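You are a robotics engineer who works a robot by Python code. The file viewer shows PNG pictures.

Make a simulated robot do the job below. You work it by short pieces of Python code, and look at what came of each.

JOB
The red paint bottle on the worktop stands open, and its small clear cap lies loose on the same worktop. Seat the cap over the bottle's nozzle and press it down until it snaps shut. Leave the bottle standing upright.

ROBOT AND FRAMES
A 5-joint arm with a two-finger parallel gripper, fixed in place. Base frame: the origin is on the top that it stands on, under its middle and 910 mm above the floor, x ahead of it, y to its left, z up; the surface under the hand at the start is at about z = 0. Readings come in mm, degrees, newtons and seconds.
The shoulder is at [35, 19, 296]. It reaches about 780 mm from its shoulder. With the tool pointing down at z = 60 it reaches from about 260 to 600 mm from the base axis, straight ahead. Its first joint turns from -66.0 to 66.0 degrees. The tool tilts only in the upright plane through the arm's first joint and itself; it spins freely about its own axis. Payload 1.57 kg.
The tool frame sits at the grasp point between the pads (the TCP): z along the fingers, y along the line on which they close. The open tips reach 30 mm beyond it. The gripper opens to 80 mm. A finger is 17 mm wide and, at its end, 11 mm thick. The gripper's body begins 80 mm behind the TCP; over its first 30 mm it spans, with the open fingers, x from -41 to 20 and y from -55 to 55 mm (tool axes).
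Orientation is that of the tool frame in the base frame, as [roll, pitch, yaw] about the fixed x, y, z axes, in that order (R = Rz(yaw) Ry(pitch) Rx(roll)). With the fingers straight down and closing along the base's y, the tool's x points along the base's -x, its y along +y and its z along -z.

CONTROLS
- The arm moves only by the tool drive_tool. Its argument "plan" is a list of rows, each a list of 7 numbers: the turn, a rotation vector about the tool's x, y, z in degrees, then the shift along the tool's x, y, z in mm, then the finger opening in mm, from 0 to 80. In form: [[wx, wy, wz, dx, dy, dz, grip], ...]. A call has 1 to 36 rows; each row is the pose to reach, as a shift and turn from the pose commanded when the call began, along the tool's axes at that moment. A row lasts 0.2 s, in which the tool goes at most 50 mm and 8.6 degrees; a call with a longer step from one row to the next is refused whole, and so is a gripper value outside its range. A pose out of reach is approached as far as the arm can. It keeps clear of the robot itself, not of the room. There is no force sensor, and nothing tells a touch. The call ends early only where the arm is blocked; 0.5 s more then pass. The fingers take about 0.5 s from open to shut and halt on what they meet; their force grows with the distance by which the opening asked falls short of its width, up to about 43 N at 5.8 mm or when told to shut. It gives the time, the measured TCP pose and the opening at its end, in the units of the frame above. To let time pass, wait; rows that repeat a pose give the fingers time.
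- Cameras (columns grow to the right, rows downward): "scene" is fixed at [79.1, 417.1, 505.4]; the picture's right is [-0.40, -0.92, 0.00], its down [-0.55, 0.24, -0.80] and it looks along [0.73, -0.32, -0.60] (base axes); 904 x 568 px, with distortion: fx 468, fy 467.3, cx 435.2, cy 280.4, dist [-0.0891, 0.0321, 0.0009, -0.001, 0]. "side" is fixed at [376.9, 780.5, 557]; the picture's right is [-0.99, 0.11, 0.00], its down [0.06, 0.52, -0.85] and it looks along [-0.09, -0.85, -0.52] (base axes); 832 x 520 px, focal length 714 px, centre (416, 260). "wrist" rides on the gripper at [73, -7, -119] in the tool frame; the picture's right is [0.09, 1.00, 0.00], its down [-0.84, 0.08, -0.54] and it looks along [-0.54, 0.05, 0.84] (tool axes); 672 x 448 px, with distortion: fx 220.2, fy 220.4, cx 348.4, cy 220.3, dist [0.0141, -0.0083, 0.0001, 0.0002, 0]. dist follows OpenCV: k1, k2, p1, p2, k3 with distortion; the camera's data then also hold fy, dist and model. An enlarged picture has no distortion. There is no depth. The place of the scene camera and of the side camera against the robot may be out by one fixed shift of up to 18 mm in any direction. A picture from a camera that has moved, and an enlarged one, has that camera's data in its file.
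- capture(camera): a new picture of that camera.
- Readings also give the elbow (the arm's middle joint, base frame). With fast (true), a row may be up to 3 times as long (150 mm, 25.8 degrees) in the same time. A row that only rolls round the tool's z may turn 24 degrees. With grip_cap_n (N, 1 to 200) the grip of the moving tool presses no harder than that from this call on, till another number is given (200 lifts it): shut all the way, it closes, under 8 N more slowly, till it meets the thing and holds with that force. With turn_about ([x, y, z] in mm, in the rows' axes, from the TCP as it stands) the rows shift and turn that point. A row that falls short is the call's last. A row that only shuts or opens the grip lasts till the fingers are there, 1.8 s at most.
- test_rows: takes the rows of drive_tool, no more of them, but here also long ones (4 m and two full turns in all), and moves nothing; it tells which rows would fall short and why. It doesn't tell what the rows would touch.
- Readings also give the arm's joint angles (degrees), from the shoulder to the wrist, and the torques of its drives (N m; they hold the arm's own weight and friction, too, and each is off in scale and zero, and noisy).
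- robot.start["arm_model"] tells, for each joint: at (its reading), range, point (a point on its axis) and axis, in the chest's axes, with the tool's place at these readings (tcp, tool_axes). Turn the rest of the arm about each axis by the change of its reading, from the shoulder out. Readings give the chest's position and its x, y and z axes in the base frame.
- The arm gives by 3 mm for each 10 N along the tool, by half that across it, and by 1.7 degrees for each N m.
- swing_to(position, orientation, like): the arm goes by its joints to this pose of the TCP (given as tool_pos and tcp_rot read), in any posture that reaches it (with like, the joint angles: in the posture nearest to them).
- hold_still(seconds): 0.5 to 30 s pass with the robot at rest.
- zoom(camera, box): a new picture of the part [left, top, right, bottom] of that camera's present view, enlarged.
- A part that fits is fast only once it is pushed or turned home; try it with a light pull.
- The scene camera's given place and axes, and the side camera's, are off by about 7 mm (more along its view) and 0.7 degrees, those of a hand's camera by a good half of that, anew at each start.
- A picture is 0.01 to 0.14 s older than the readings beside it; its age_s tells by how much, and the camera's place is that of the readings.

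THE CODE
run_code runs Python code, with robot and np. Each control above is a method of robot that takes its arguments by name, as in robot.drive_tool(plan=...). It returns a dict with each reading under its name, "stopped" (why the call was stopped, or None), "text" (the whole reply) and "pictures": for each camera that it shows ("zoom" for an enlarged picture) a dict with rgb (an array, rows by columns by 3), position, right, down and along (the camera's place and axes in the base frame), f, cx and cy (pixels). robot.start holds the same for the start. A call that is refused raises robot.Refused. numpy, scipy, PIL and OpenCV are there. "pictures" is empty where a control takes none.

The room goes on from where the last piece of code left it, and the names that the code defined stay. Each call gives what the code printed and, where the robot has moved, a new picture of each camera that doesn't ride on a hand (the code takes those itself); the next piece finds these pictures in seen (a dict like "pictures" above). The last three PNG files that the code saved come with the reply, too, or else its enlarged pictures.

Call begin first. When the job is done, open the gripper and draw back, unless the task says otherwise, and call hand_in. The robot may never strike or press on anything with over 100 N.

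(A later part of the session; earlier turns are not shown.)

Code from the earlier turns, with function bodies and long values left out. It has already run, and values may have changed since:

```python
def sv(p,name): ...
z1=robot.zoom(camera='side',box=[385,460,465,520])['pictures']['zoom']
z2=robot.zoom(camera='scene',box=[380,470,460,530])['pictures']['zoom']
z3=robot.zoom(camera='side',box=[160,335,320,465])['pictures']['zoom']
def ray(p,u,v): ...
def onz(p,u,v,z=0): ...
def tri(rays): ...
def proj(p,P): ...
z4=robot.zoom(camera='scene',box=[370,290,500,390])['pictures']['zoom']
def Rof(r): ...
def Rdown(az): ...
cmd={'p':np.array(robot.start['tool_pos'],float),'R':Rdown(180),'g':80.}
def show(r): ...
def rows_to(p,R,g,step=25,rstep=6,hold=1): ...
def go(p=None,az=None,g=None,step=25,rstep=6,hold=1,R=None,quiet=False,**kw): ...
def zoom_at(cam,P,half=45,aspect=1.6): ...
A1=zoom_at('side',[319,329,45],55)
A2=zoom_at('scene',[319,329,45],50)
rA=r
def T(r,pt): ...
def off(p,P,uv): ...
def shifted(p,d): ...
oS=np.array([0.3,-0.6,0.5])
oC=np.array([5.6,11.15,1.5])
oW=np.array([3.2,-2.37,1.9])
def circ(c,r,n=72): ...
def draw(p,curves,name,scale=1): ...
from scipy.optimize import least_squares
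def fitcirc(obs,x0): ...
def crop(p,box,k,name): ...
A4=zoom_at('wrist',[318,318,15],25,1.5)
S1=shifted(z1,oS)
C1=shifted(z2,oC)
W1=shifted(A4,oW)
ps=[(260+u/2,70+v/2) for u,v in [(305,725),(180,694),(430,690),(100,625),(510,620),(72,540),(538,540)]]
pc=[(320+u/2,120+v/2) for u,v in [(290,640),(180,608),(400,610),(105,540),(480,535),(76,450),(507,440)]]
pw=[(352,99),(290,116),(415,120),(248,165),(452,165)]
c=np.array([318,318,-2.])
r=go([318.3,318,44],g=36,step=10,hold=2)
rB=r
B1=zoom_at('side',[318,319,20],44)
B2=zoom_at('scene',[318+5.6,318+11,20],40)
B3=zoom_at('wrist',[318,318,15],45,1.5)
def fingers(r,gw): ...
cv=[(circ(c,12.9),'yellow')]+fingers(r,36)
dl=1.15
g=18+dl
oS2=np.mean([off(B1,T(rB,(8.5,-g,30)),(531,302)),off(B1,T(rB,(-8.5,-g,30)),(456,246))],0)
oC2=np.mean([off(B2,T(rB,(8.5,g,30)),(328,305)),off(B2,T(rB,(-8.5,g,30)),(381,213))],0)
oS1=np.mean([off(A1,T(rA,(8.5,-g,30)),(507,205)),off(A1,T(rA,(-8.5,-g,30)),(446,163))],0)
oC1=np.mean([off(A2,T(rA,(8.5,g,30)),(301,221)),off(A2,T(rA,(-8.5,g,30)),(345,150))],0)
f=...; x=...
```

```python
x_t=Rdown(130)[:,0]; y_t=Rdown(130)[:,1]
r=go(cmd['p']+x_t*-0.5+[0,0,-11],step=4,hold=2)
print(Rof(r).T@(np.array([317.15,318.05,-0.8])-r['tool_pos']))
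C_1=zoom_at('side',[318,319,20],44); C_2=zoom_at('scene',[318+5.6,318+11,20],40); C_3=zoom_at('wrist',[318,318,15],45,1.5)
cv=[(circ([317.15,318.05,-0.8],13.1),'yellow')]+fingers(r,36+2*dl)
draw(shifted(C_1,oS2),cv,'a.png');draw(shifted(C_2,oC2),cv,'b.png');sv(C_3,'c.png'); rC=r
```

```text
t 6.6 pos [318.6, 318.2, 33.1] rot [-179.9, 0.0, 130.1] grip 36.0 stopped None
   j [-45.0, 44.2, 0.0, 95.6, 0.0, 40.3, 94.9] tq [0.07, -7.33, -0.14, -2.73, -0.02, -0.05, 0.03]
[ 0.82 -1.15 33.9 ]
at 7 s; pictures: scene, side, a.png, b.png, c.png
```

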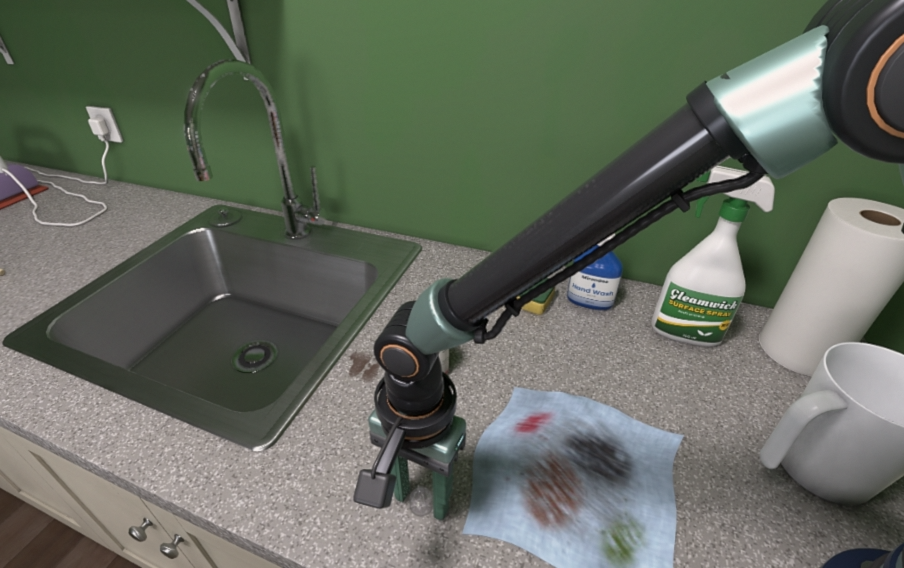

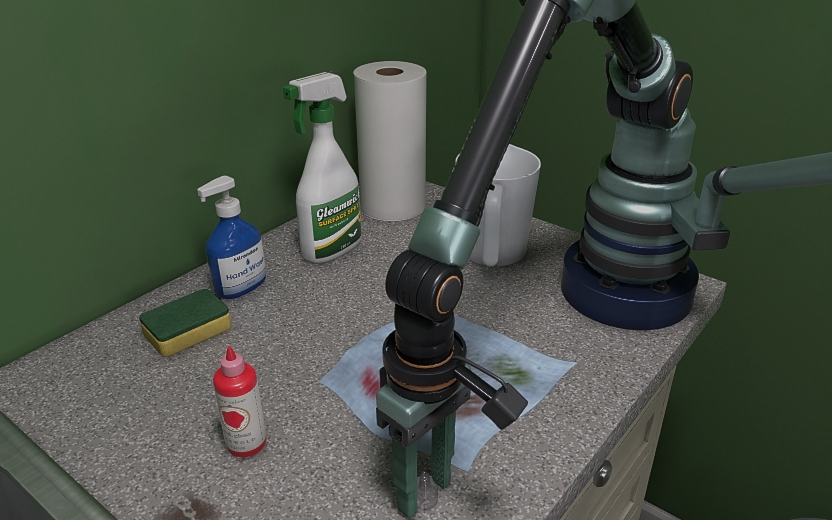

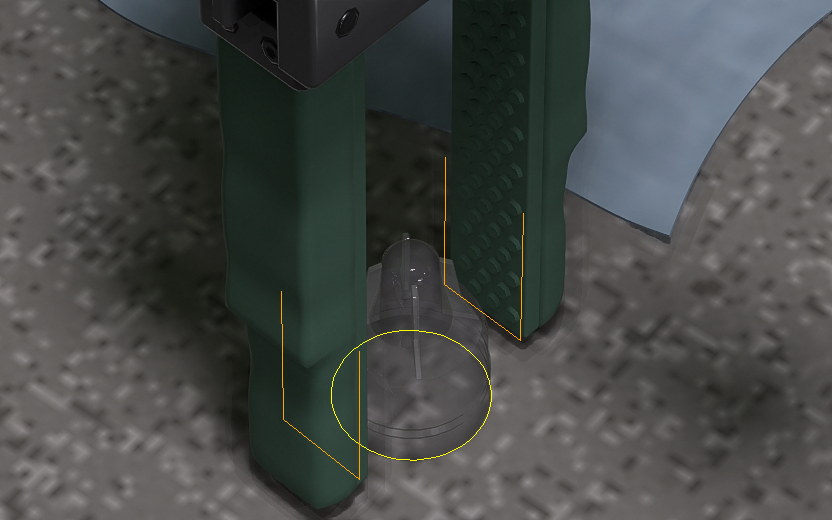

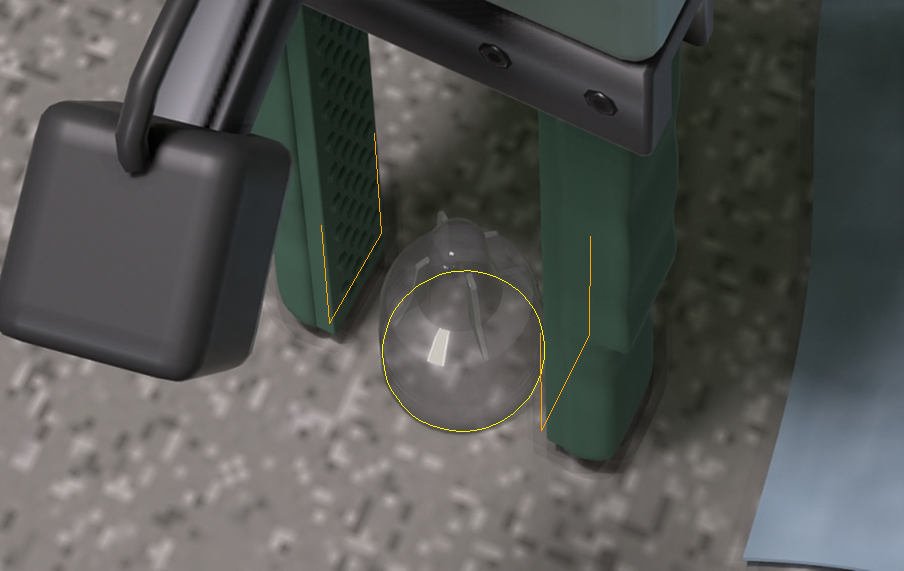

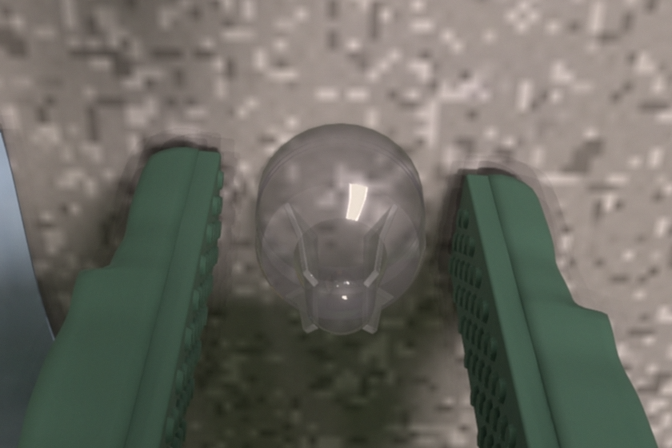

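```python
r=go(g=0,hold=6,grip_cap_n=22)
D_1=zoom_at('side',[318,319,20],44); D_2=zoom_at('scene',[318+5.6,318+11,20],40); D_3=zoom_at('wrist',[318,318,15],45,1.5)
sv(D_1,'a.png');sv(D_2,'b.png');sv(D_3,'c.png'); rD=r
```

```text
t 8.8 pos [318.5, 318.2, 33.1] rot [-179.9, 0.0, 130.1] grip 26.3 stopped None
   j [-45.0, 44.2, 0.0, 95.6, 0.0, 40.3, 94.9] tq [0.14, -7.15, -0.18, -3.11, -0.01, 0.01, 0.02]
at 9 s; pictures: scene, side, a.png, b.png, c.png
```

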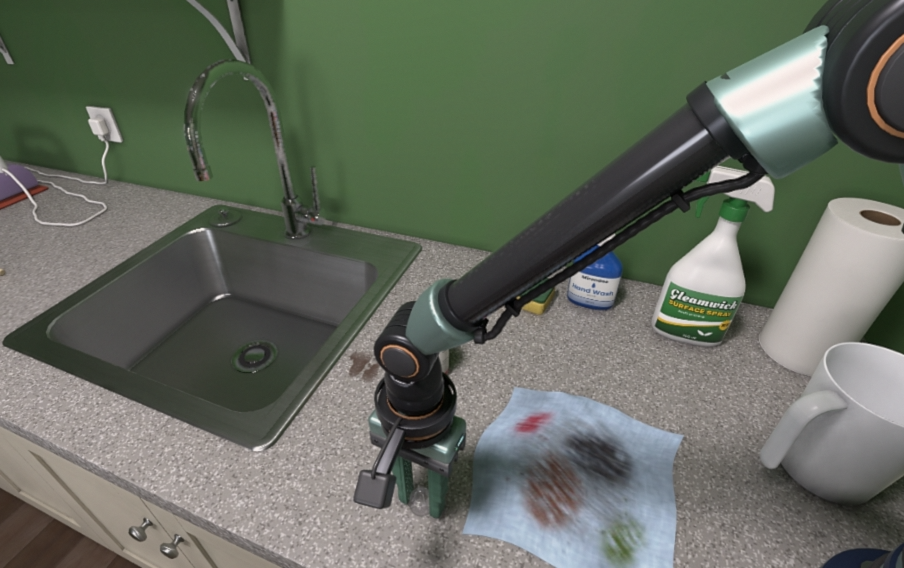

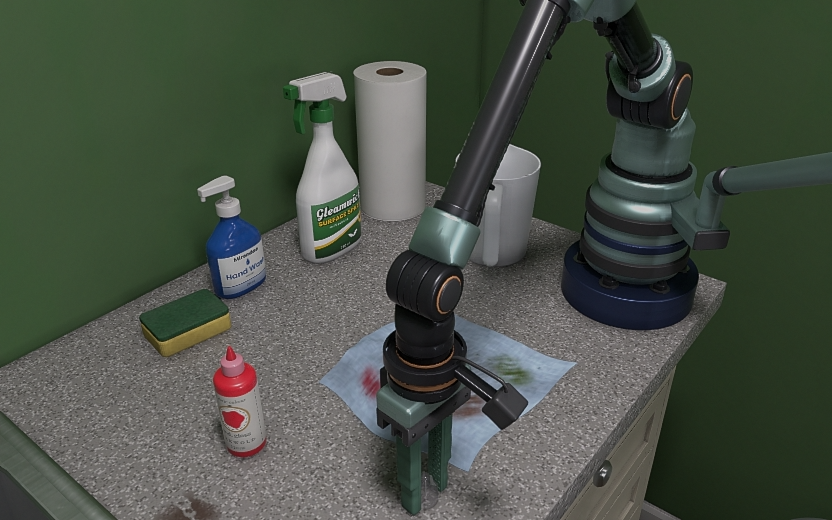

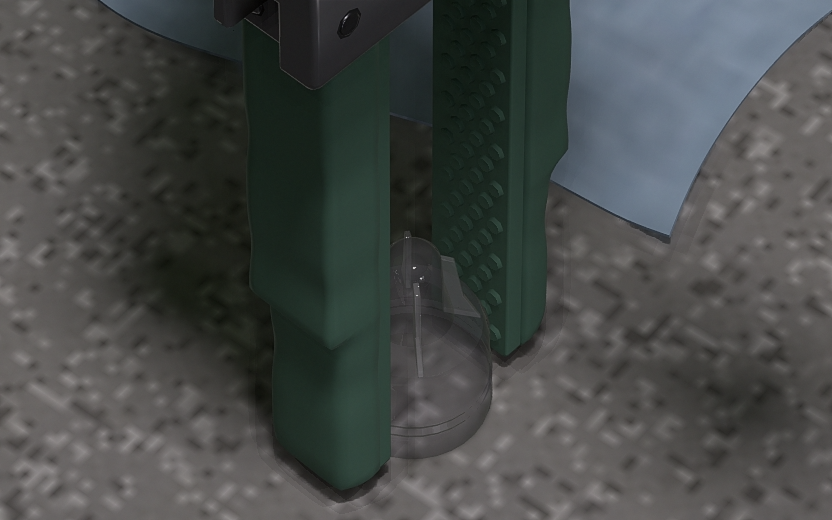

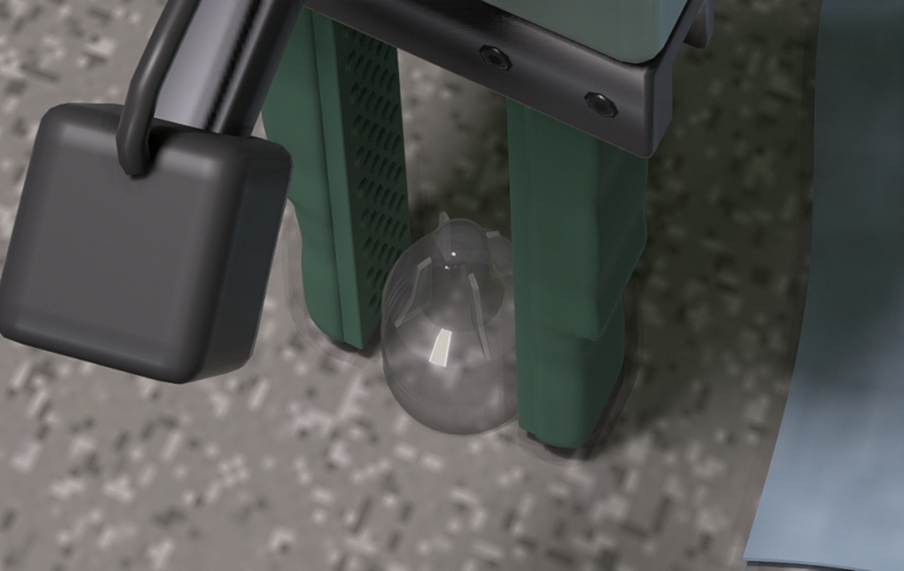

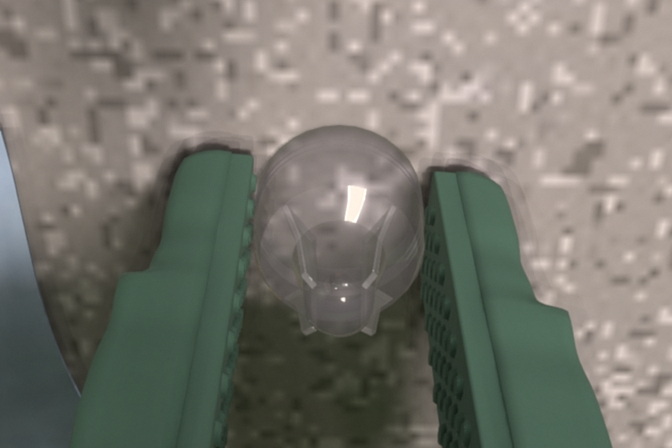

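```python
tip,e=tri([ray(shifted(z3,oS2),374,46),ray(shifted(z4,oC2),437,50)]);print(tip,e)
print('nozzle base',tri([ray(shifted(z3,oS2),381,92),ray(shifted(z4,oC2),438,101)]))
print('base',tri([ray(shifted(z3,oS2),441,440),ray(shifted(z4,oC2),445,465)]))
BOXW=[300,140,390,200]
N1=zoom_at('side',tip+[0,0,-15],44); N2=zoom_at('scene',tip+oC2+[0,0,-15],40)
p0=cmd['p'].copy()
go(p0+[0,0,20],step=5,hold=0)
go(p0+[0,0,170],step=30,hold=0)
r=go([tip[0],tip[1],195],step=25,hold=3); rE=r
E1=zoom_at('side',tip+[0,0,10],55); E2=zoom_at('scene',tip+oC2+[0,0,10],48); E3=robot.zoom(camera='wrist',box=[280,150,415,240])['pictures']['zoom']
sv(E1,'a.png');sv(E2,'b.png');sv(E3,'c.png')
```

```text
[494.82 229.03 131.56] [np.float64(1.043203023515319), np.float64(1.043203023515341)]
nozzle base (array([495.02, 228.66, 116.88]), [np.float64(0.7079667336858544), np.float64(0.7079667336857962)])
base (array([495.18, 226.81,  -3.12]), [np.float64(0.28486265869544103), np.float64(0.28486265869564487)])
t 10.0 pos [318.3, 317.1, 54.2] rot [-179.9, 0.0, 130.1] grip 26.3 stopped None
   j [-45.0, 41.1, 0.0, 96.2, 0.0, 42.7, 94.9] tq [0.0, -6.59, -0.11, -3.31, -0.01, 0.07, 0.0]
t 11.4 pos [318.6, 317.1, 204.4] rot [-179.9, 0.0, 130.1] grip 26.3 stopped None
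   j [-44.9, 23.6, 0.0, 90.9, 0.0, 65.7, 94.8] tq [0.21, -6.03, -0.26, -4.18, -0.02, 0.07, 0.01]
t 13.6 pos [493.0, 228.2, 194.7] rot [-179.9, 0.0, 130.1] grip 26.3 stopped None
   j [-24.9, 46.6, 0.0, 56.4, 0.0, 77.0, 74.8] tq [-0.23, -8.79, -0.17, -3.82, -0.02, 0.01, 0.06]
at 14 s; pictures: scene, side, a.png, b.png, c.png
```

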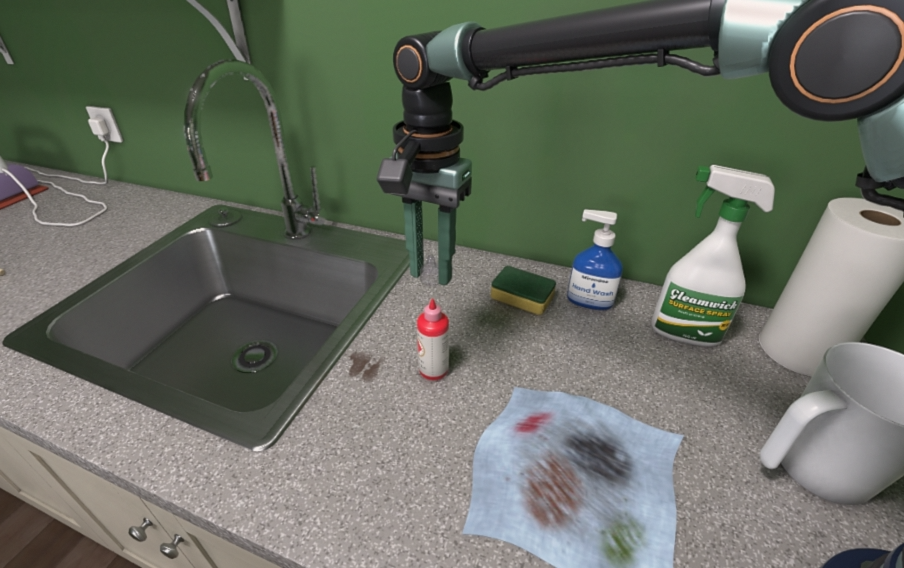

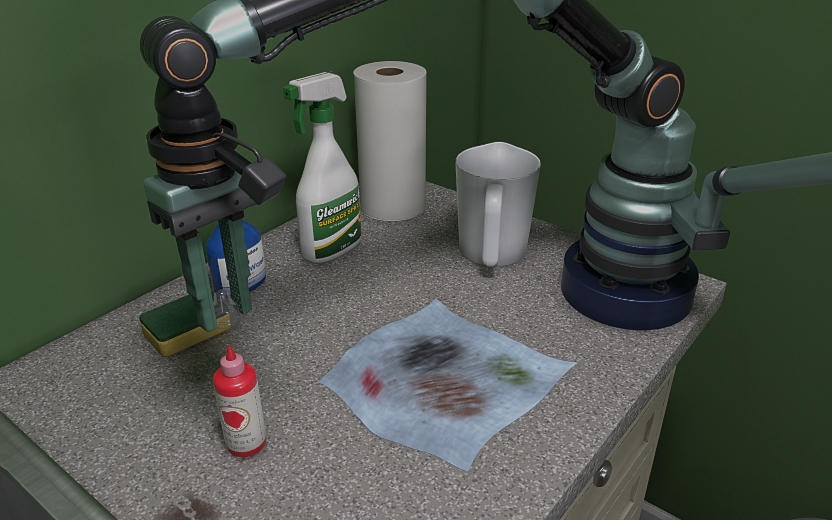

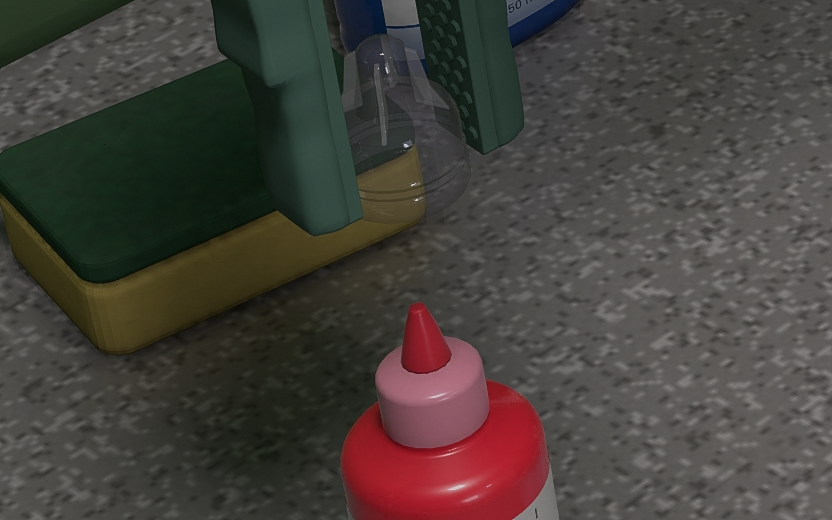

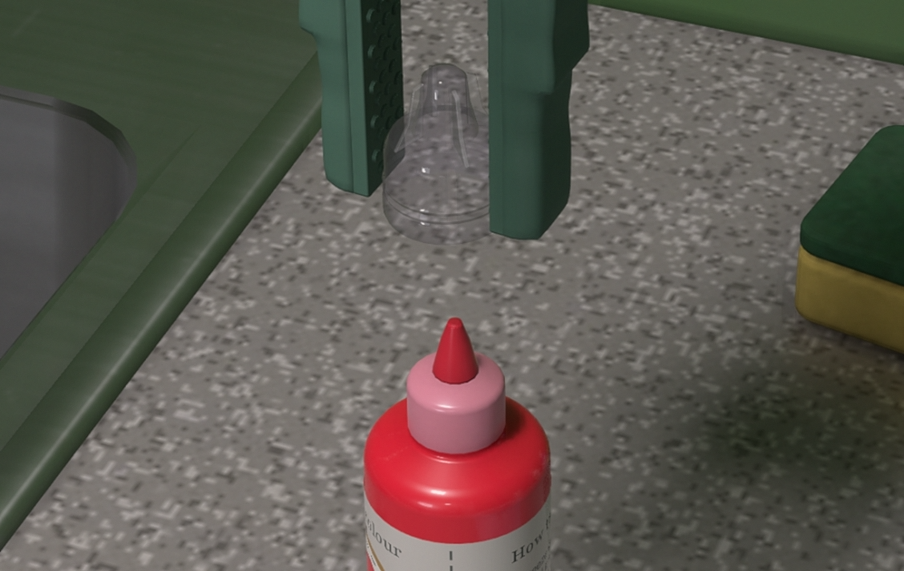

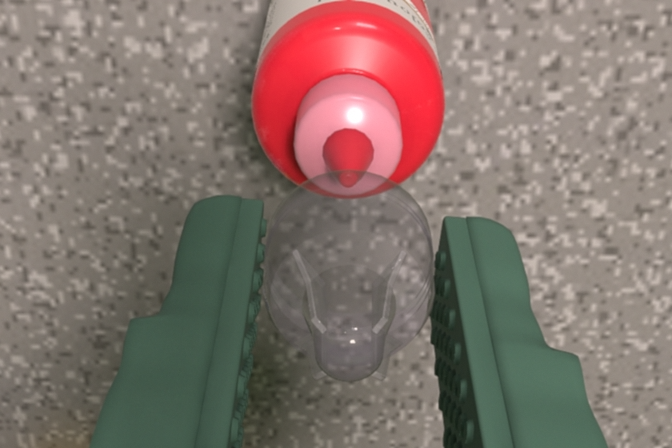

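```python
def sh(p): 
    return shifted(p,oS2) if abs(p['position'][1]-780.5)<1 else shifted(p,oC2)
ct,e=tri([ray(sh(E1),381,50),ray(sh(E2),444,76)]);print('cap top',ct,e)
nt,e=tri([ray(sh(E1),418,307),ray(sh(E2),455,321)]);print('tip',nt,e)
nb,e=tri([ray(sh(E1),427,358),ray(sh(E2),455,373)]);print('nozzle base',nb,e)
crop(E1,(300,10,520,250),4,'a.png');crop(E2,(340,40,560,270),4,'b.png')
```

```text
cap top [493.01 231.93 195.89] [np.float64(1.5262685542194343), np.float64(1.5262685542195076)]
tip [495.01 228.8  130.84] [np.float64(1.02243671485816), np.float64(1.0224367148580644)]
nozzle base [494.8  228.78 117.04] [np.float64(0.47933820479242795), np.float64(0.4793382047923134)]
at 14 s; pictures: a.png, b.png
```

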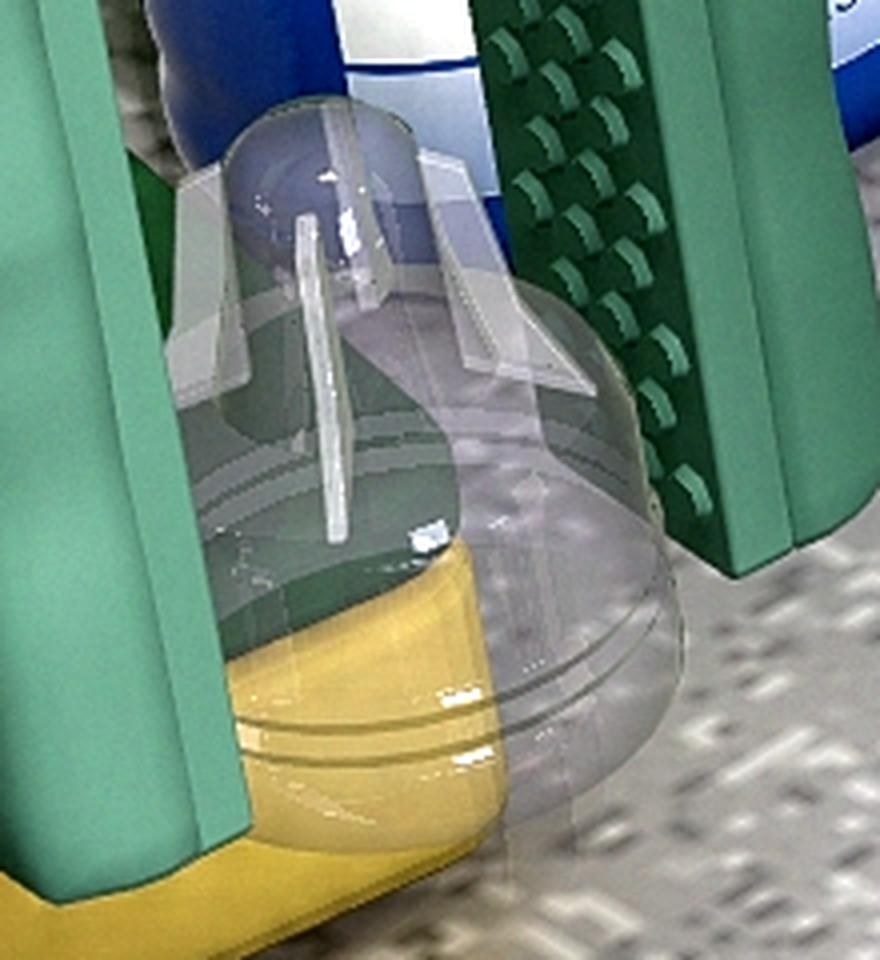

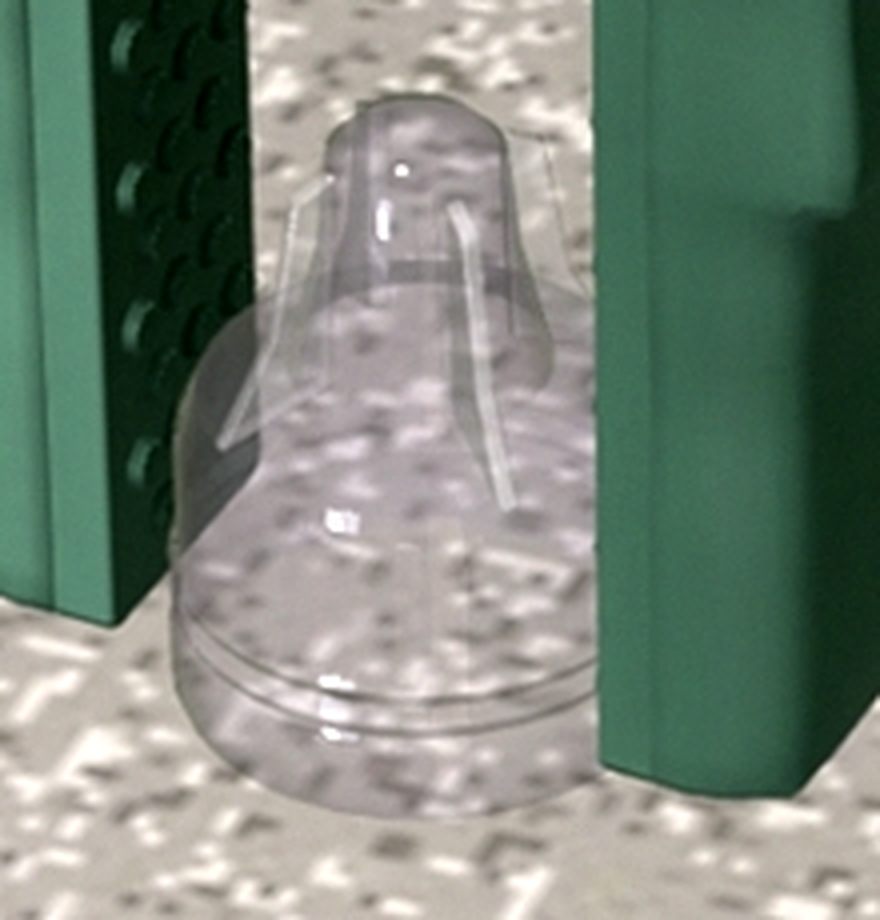

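```python
def lat(obs):
    A=[];b=[]
    for p,u,v in obs:
        o,d=ray(sh(p),u,v); n=np.array([-d[1],d[0]]); n/=np.linalg.norm(n); A.append(n); b.append(n@o[:2])
    return np.linalg.solve(A,b)
print('captop',lat([(E1,381,55),(E2,444,80)]),'tip',lat([(E1,418,307),(E2,455,321)]),'nb',lat([(E1,427,358),(E2,455.3,373)]),'collar',lat([(E1,432.5,390),(E2,456,400)]),'base',lat([(z3,441,440),(z4,445,465)]))
def look(zc=122):
    P=np.array([495,229,zc]); 
    return zoom_at('side',P,43), zoom_at('scene',P+oC2,36), robot.zoom(camera='wrist',box=[292,158,404,233])['pictures']['zoom']
go(cmd['p']+[1.8,-1.6,-15],step=8,hold=0)
r=go(cmd['p']+[0,0,-18],step=6,hold=2); rF=r
F1,F2,F3=look(130)
sv(F1,'a.png');sv(F2,'b.png');sv(F3,'c.png'); print(cmd['p'])
```

```text
captop [492.77 231.61] tip [494.68 228.64] nb [494.65 228.64] collar [494.7  228.48] base [495.29 226.84]
t 14.4 pos [494.5, 226.9, 180.6] rot [-179.9, 0.0, 130.1] grip 26.3 stopped None
   j [-24.7, 48.0, 0.0, 57.0, 0.0, 75.1, 74.6] tq [0.0, -8.95, -0.05, -3.71, -0.03, -0.07, 0.04]
t 15.5 pos [497.0, 227.0, 160.7] rot [-179.9, 0.0, 130.1] grip 26.3 stopped None
   j [-24.6, 49.3, 0.0, 58.3, 0.0, 72.6, 74.5] tq [0.23, -8.82, -0.08, -3.64, -0.01, -0.09, 0.01]
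[496.62 227.43 162.  ]
at 16 s; pictures: scene, side, a.png, b.png, c.png
```

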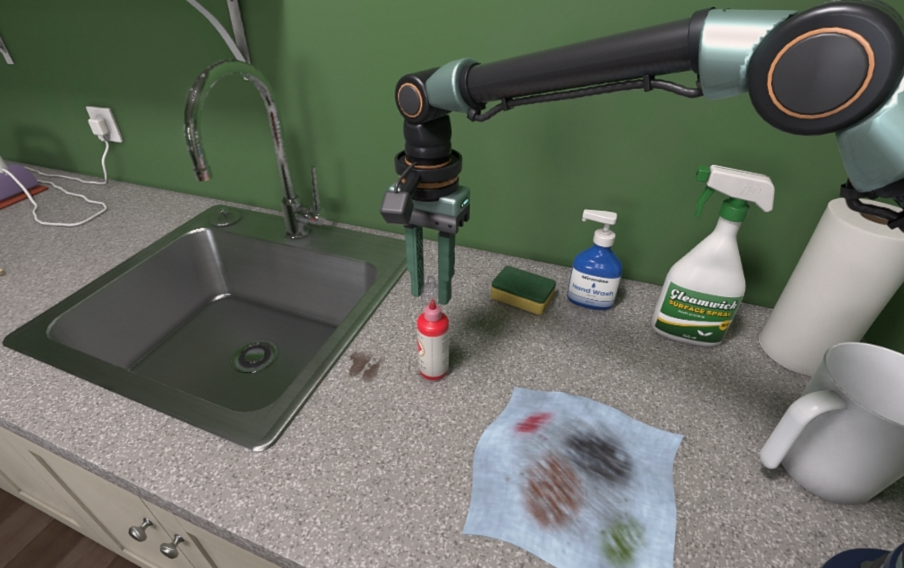

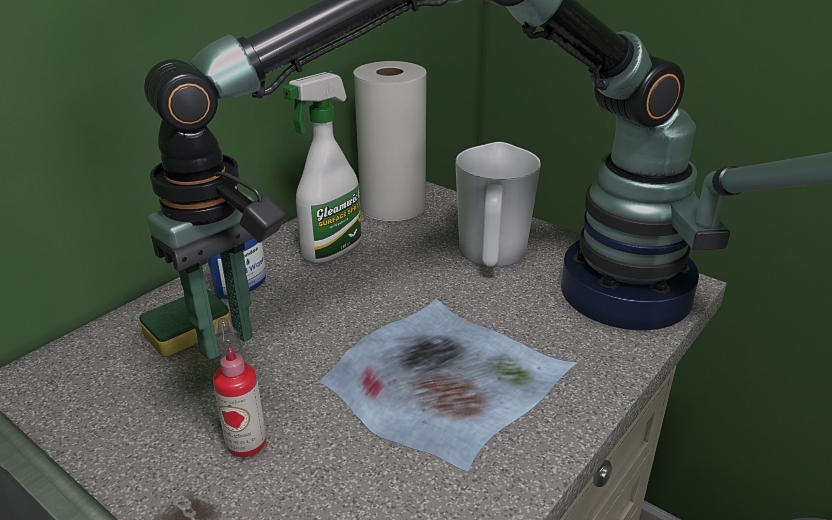

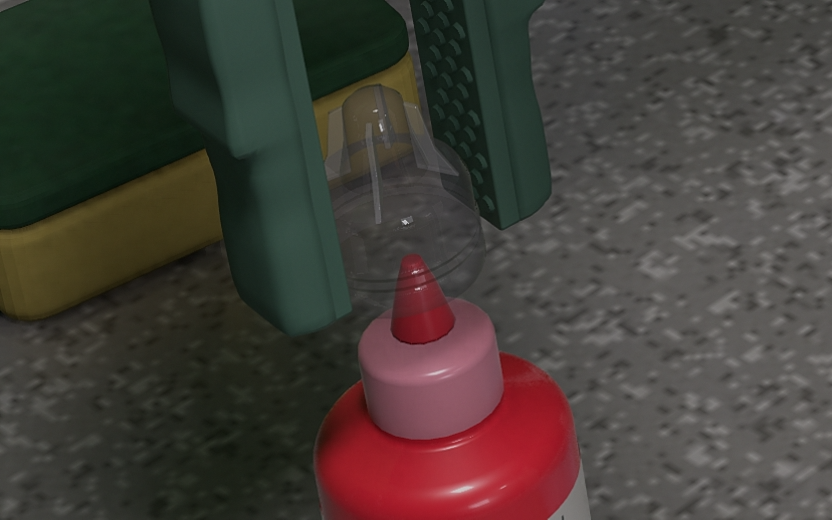

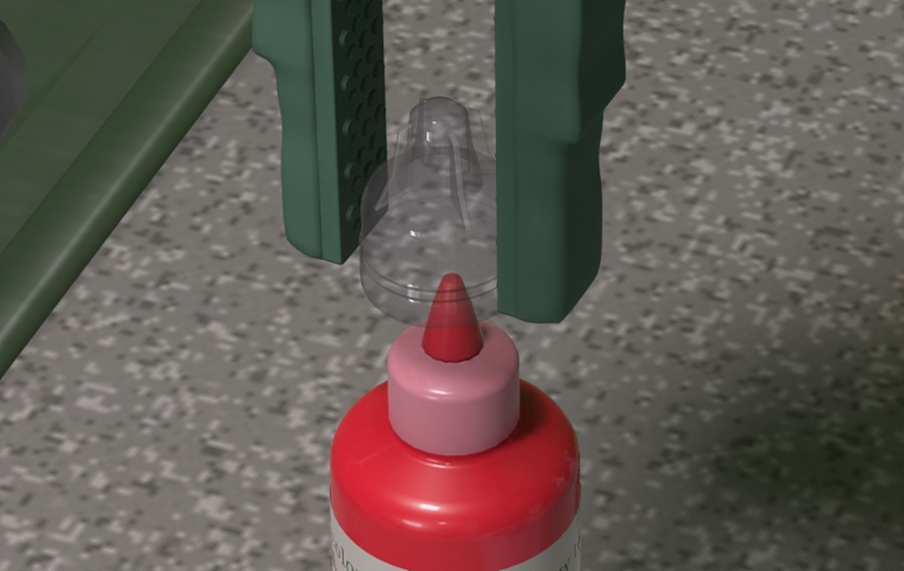

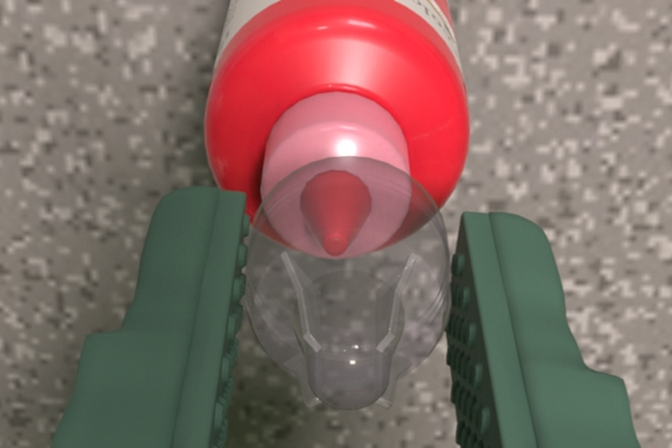

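```python
print('captop',lat([(F1,373.5,110),(F2,439,118)]),'tip',lat([(F1,413,260),(F2,452,279)]),'nb',lat([(F1,423,322),(F2,452.5,345)]),'collar',lat([(F1,431.5,370),(F2,454,385)]))
crop(F1,(300,70,540,450),3,'a.png');crop(F2,(330,80,560,470),3,'b.png');crop(F3,(220,70,480,430),3,'c.png')
```

```text
captop [496.31 230.07] tip [494.6  228.72] nb [494.74 228.62] collar [494.77 228.37]
at 16 s; pictures: a.png, b.png, c.png
```

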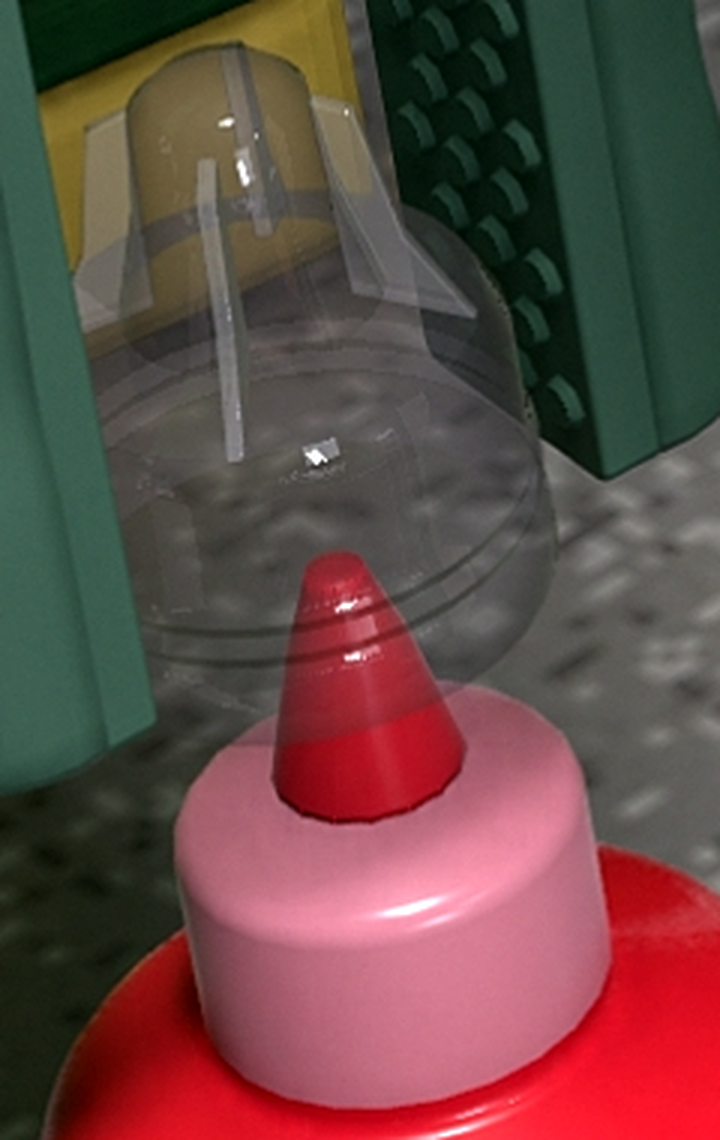

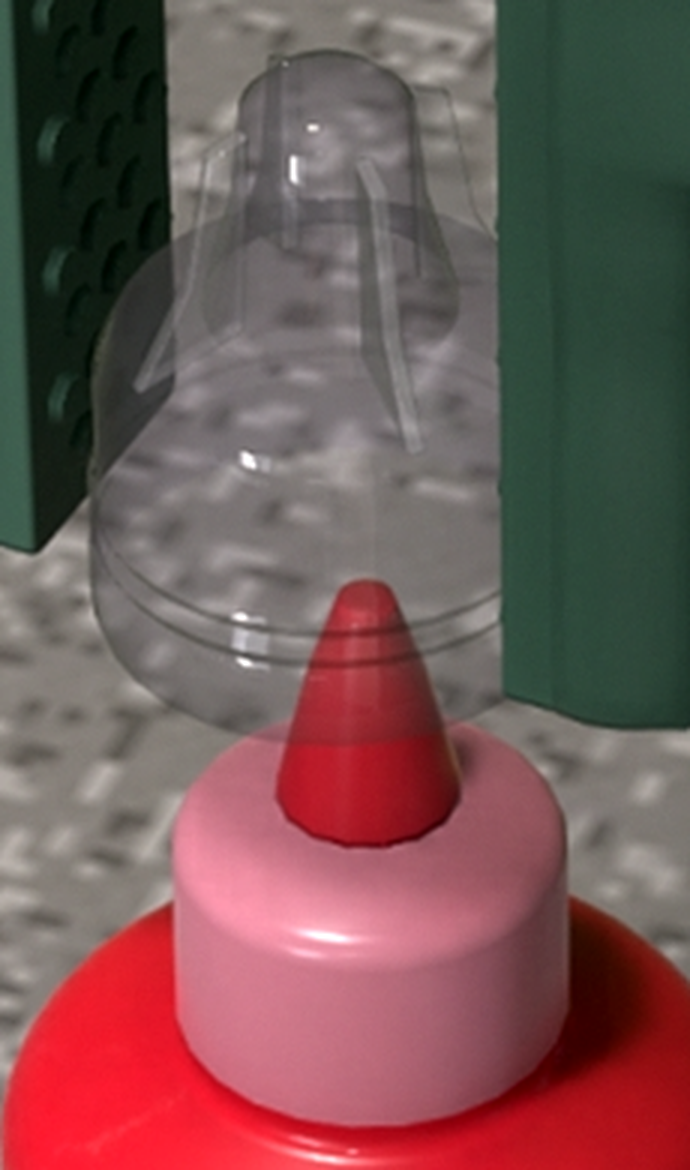

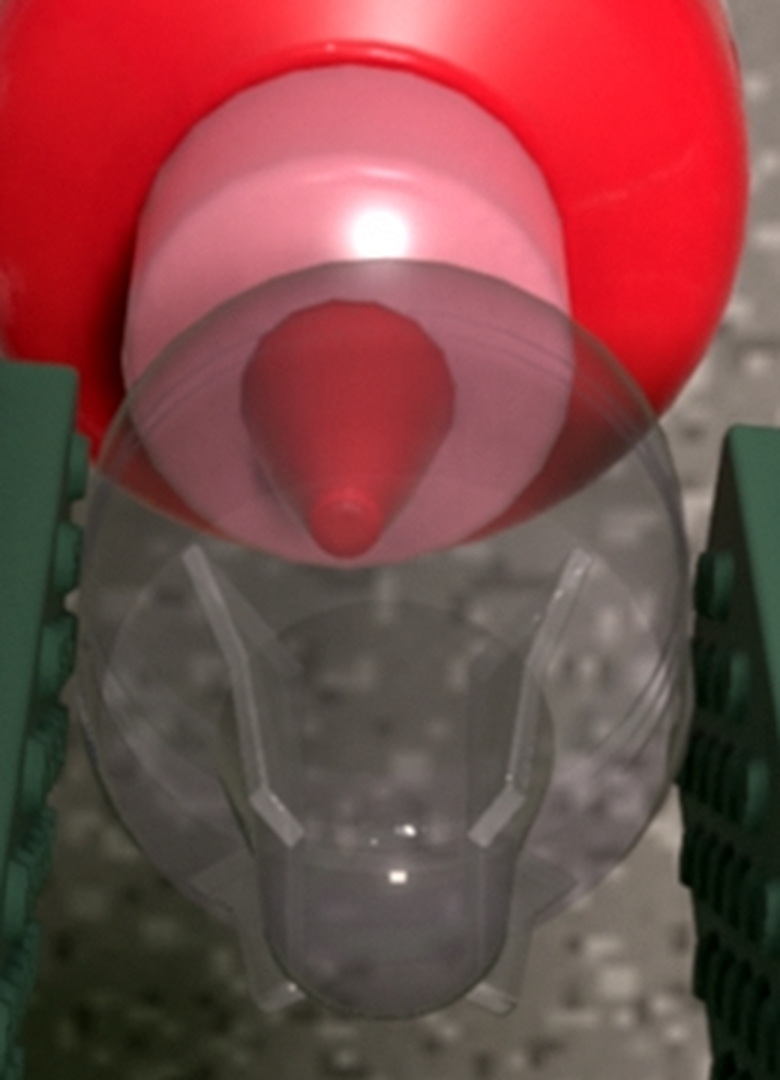

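```python
r=go(cmd['p']+[-1.7,-0.9,0],hold=1)
r=go(cmd['p']+[0,0,-8],step=3,hold=2); rG=r
G1,G2,G3=look(130)
crop(G1,(300,90,540,450),3,'a.png');crop(G2,(330,110,560,470),3,'b.png');crop(G3,(220,70,480,430),3,'c.png'); print(cmd['p'])
```

```text
t 16.0 pos [495.4, 227.2, 162.4] rot [-179.9, 0.0, 130.1] grip 26.3 stopped None
   j [-24.6, 48.9, 0.0, 59.1, 0.0, 72.2, 74.5] tq [0.06, -8.22, -0.1, -4.27, -0.01, 0.1, 0.03]
t 17.1 pos [493.7, 227.0, 154.9] rot [-179.9, 0.0, 130.1] grip 26.3 stopped None
   j [-24.5, 49.3, 0.0, 59.7, 0.0, 71.1, 74.5] tq [0.1, -8.57, -0.11, -3.69, 0.0, -0.07, 0.01]
[494.92 226.53 154.  ]
at 17 s; pictures: scene, side, a.png, b.png, c.png
```

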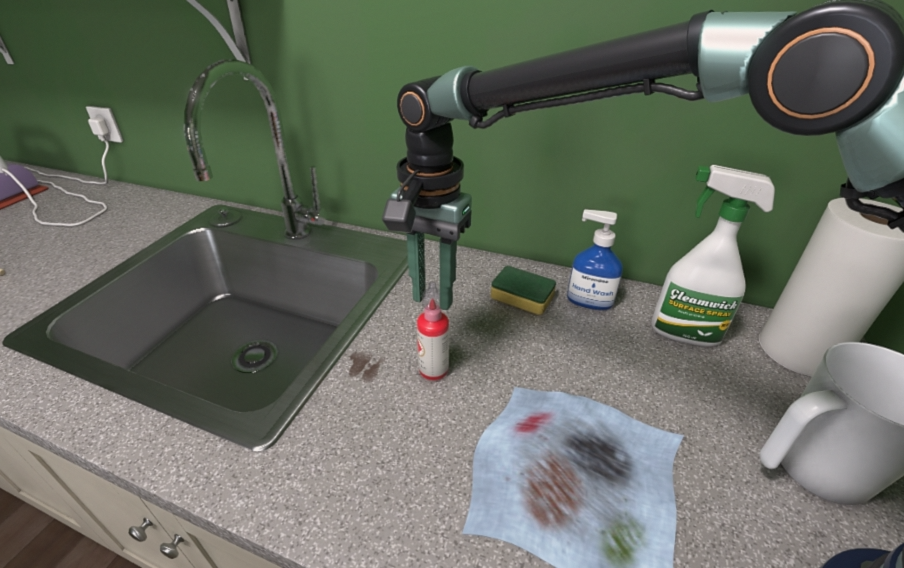

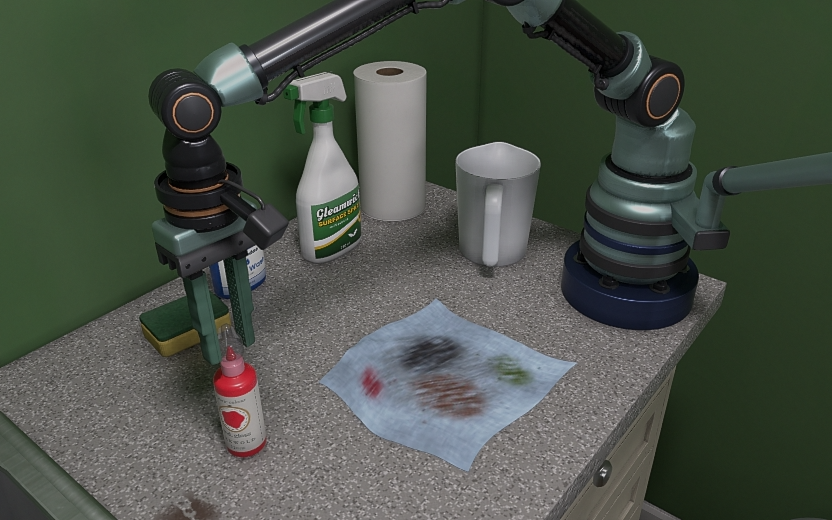

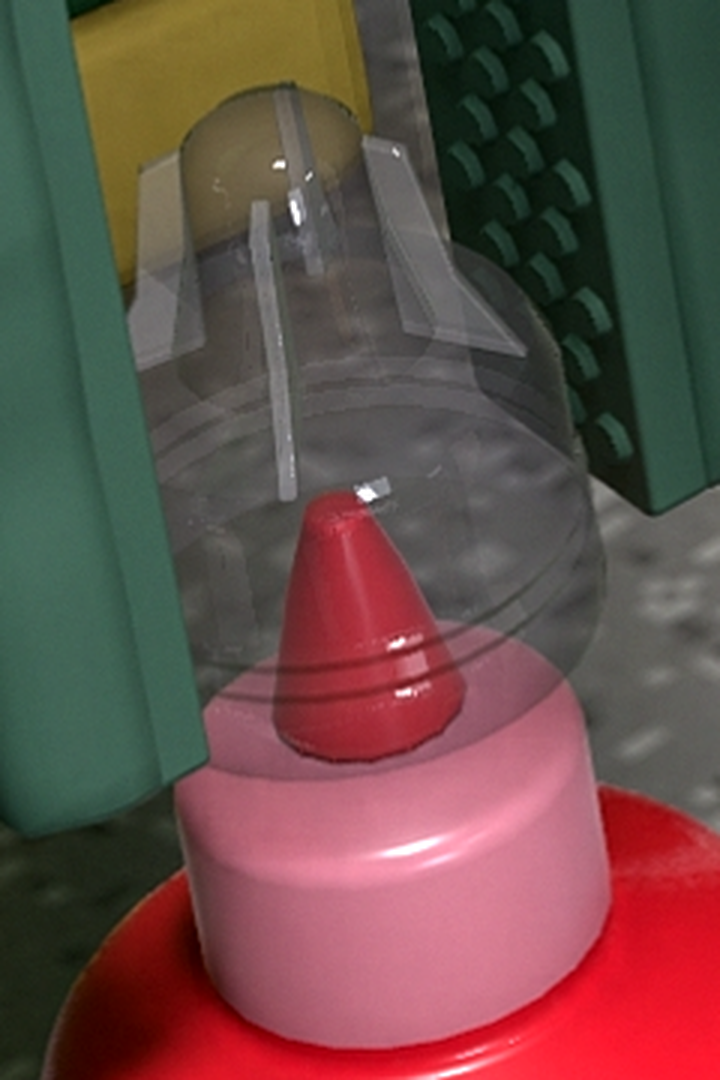

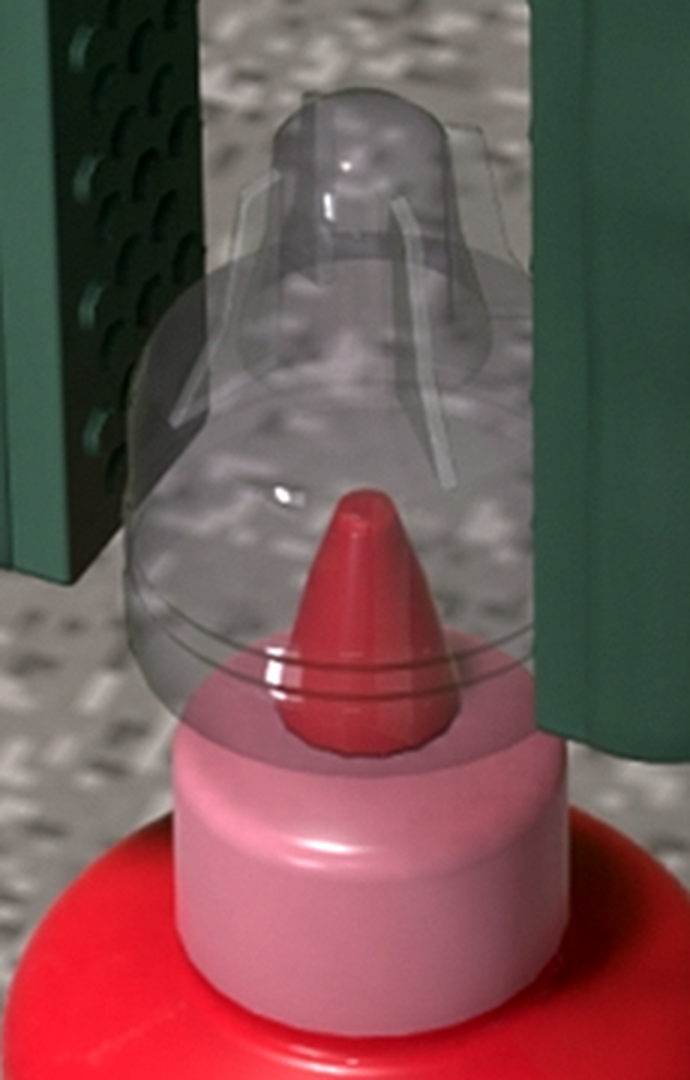

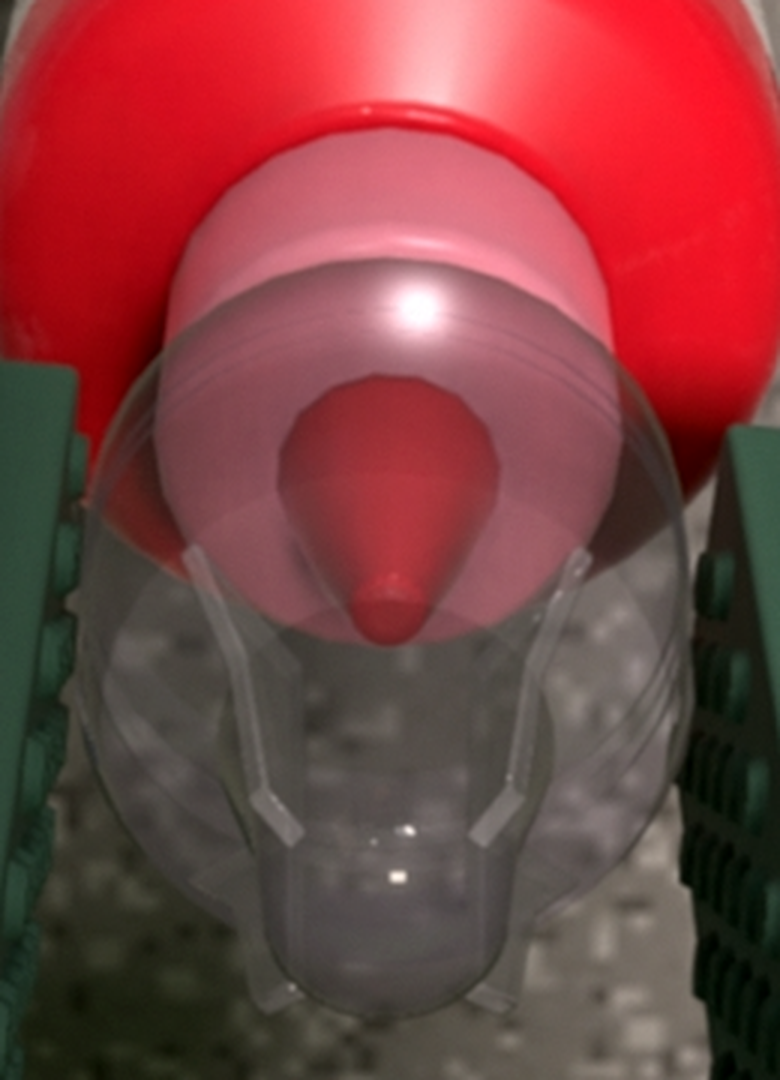

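```python
print('captop',lat([(G1,390.7,143),(G2,450.3,160)]))
def show3(zc=130):
    H1,H2,H3=look(zc)
    crop(H1,(290,120,590,520),3,'a.png');crop(H2,(310,140,600,540),3,'b.png');crop(H3,(190,40,510,430),3,'c.png')
    return H1,H2,H3
for i in range(3):
    r=go(cmd['p']+[0,0,-3],step=1.5,hold=1)
H=show3(); print(cmd['p'])
```

```text
captop [494.87 228.8 ]
t 17.8 pos [493.8, 226.3, 151.2] rot [-179.9, 0.0, 130.1] grip 26.3 stopped None
   j [-24.5, 49.6, 0.0, 60.0, 0.0, 70.6, 74.5] tq [0.19, -8.26, -0.06, -3.61, 0.0, -0.08, 0.01]
t 18.6 pos [495.2, 227.1, 147.2] rot [-179.9, 0.0, 130.1] grip 26.3 stopped None
   j [-24.5, 49.8, 0.0, 60.2, 0.0, 70.2, 74.5] tq [0.11, -8.18, -0.24, -3.89, -0.01, -0.05, 0.01]
t 19.4 pos [494.3, 225.7, 147.1] rot [-179.9, 0.0, 130.1] grip 26.3 stopped None
   j [-24.5, 50.0, 0.0, 60.3, 0.0, 69.7, 74.5] tq [0.16, -7.81, -0.12, -3.52, -0.04, -0.03, 0.02]
[494.92 226.53 145.  ]
at 19 s; pictures: scene, side, a.png, b.png, c.png
```

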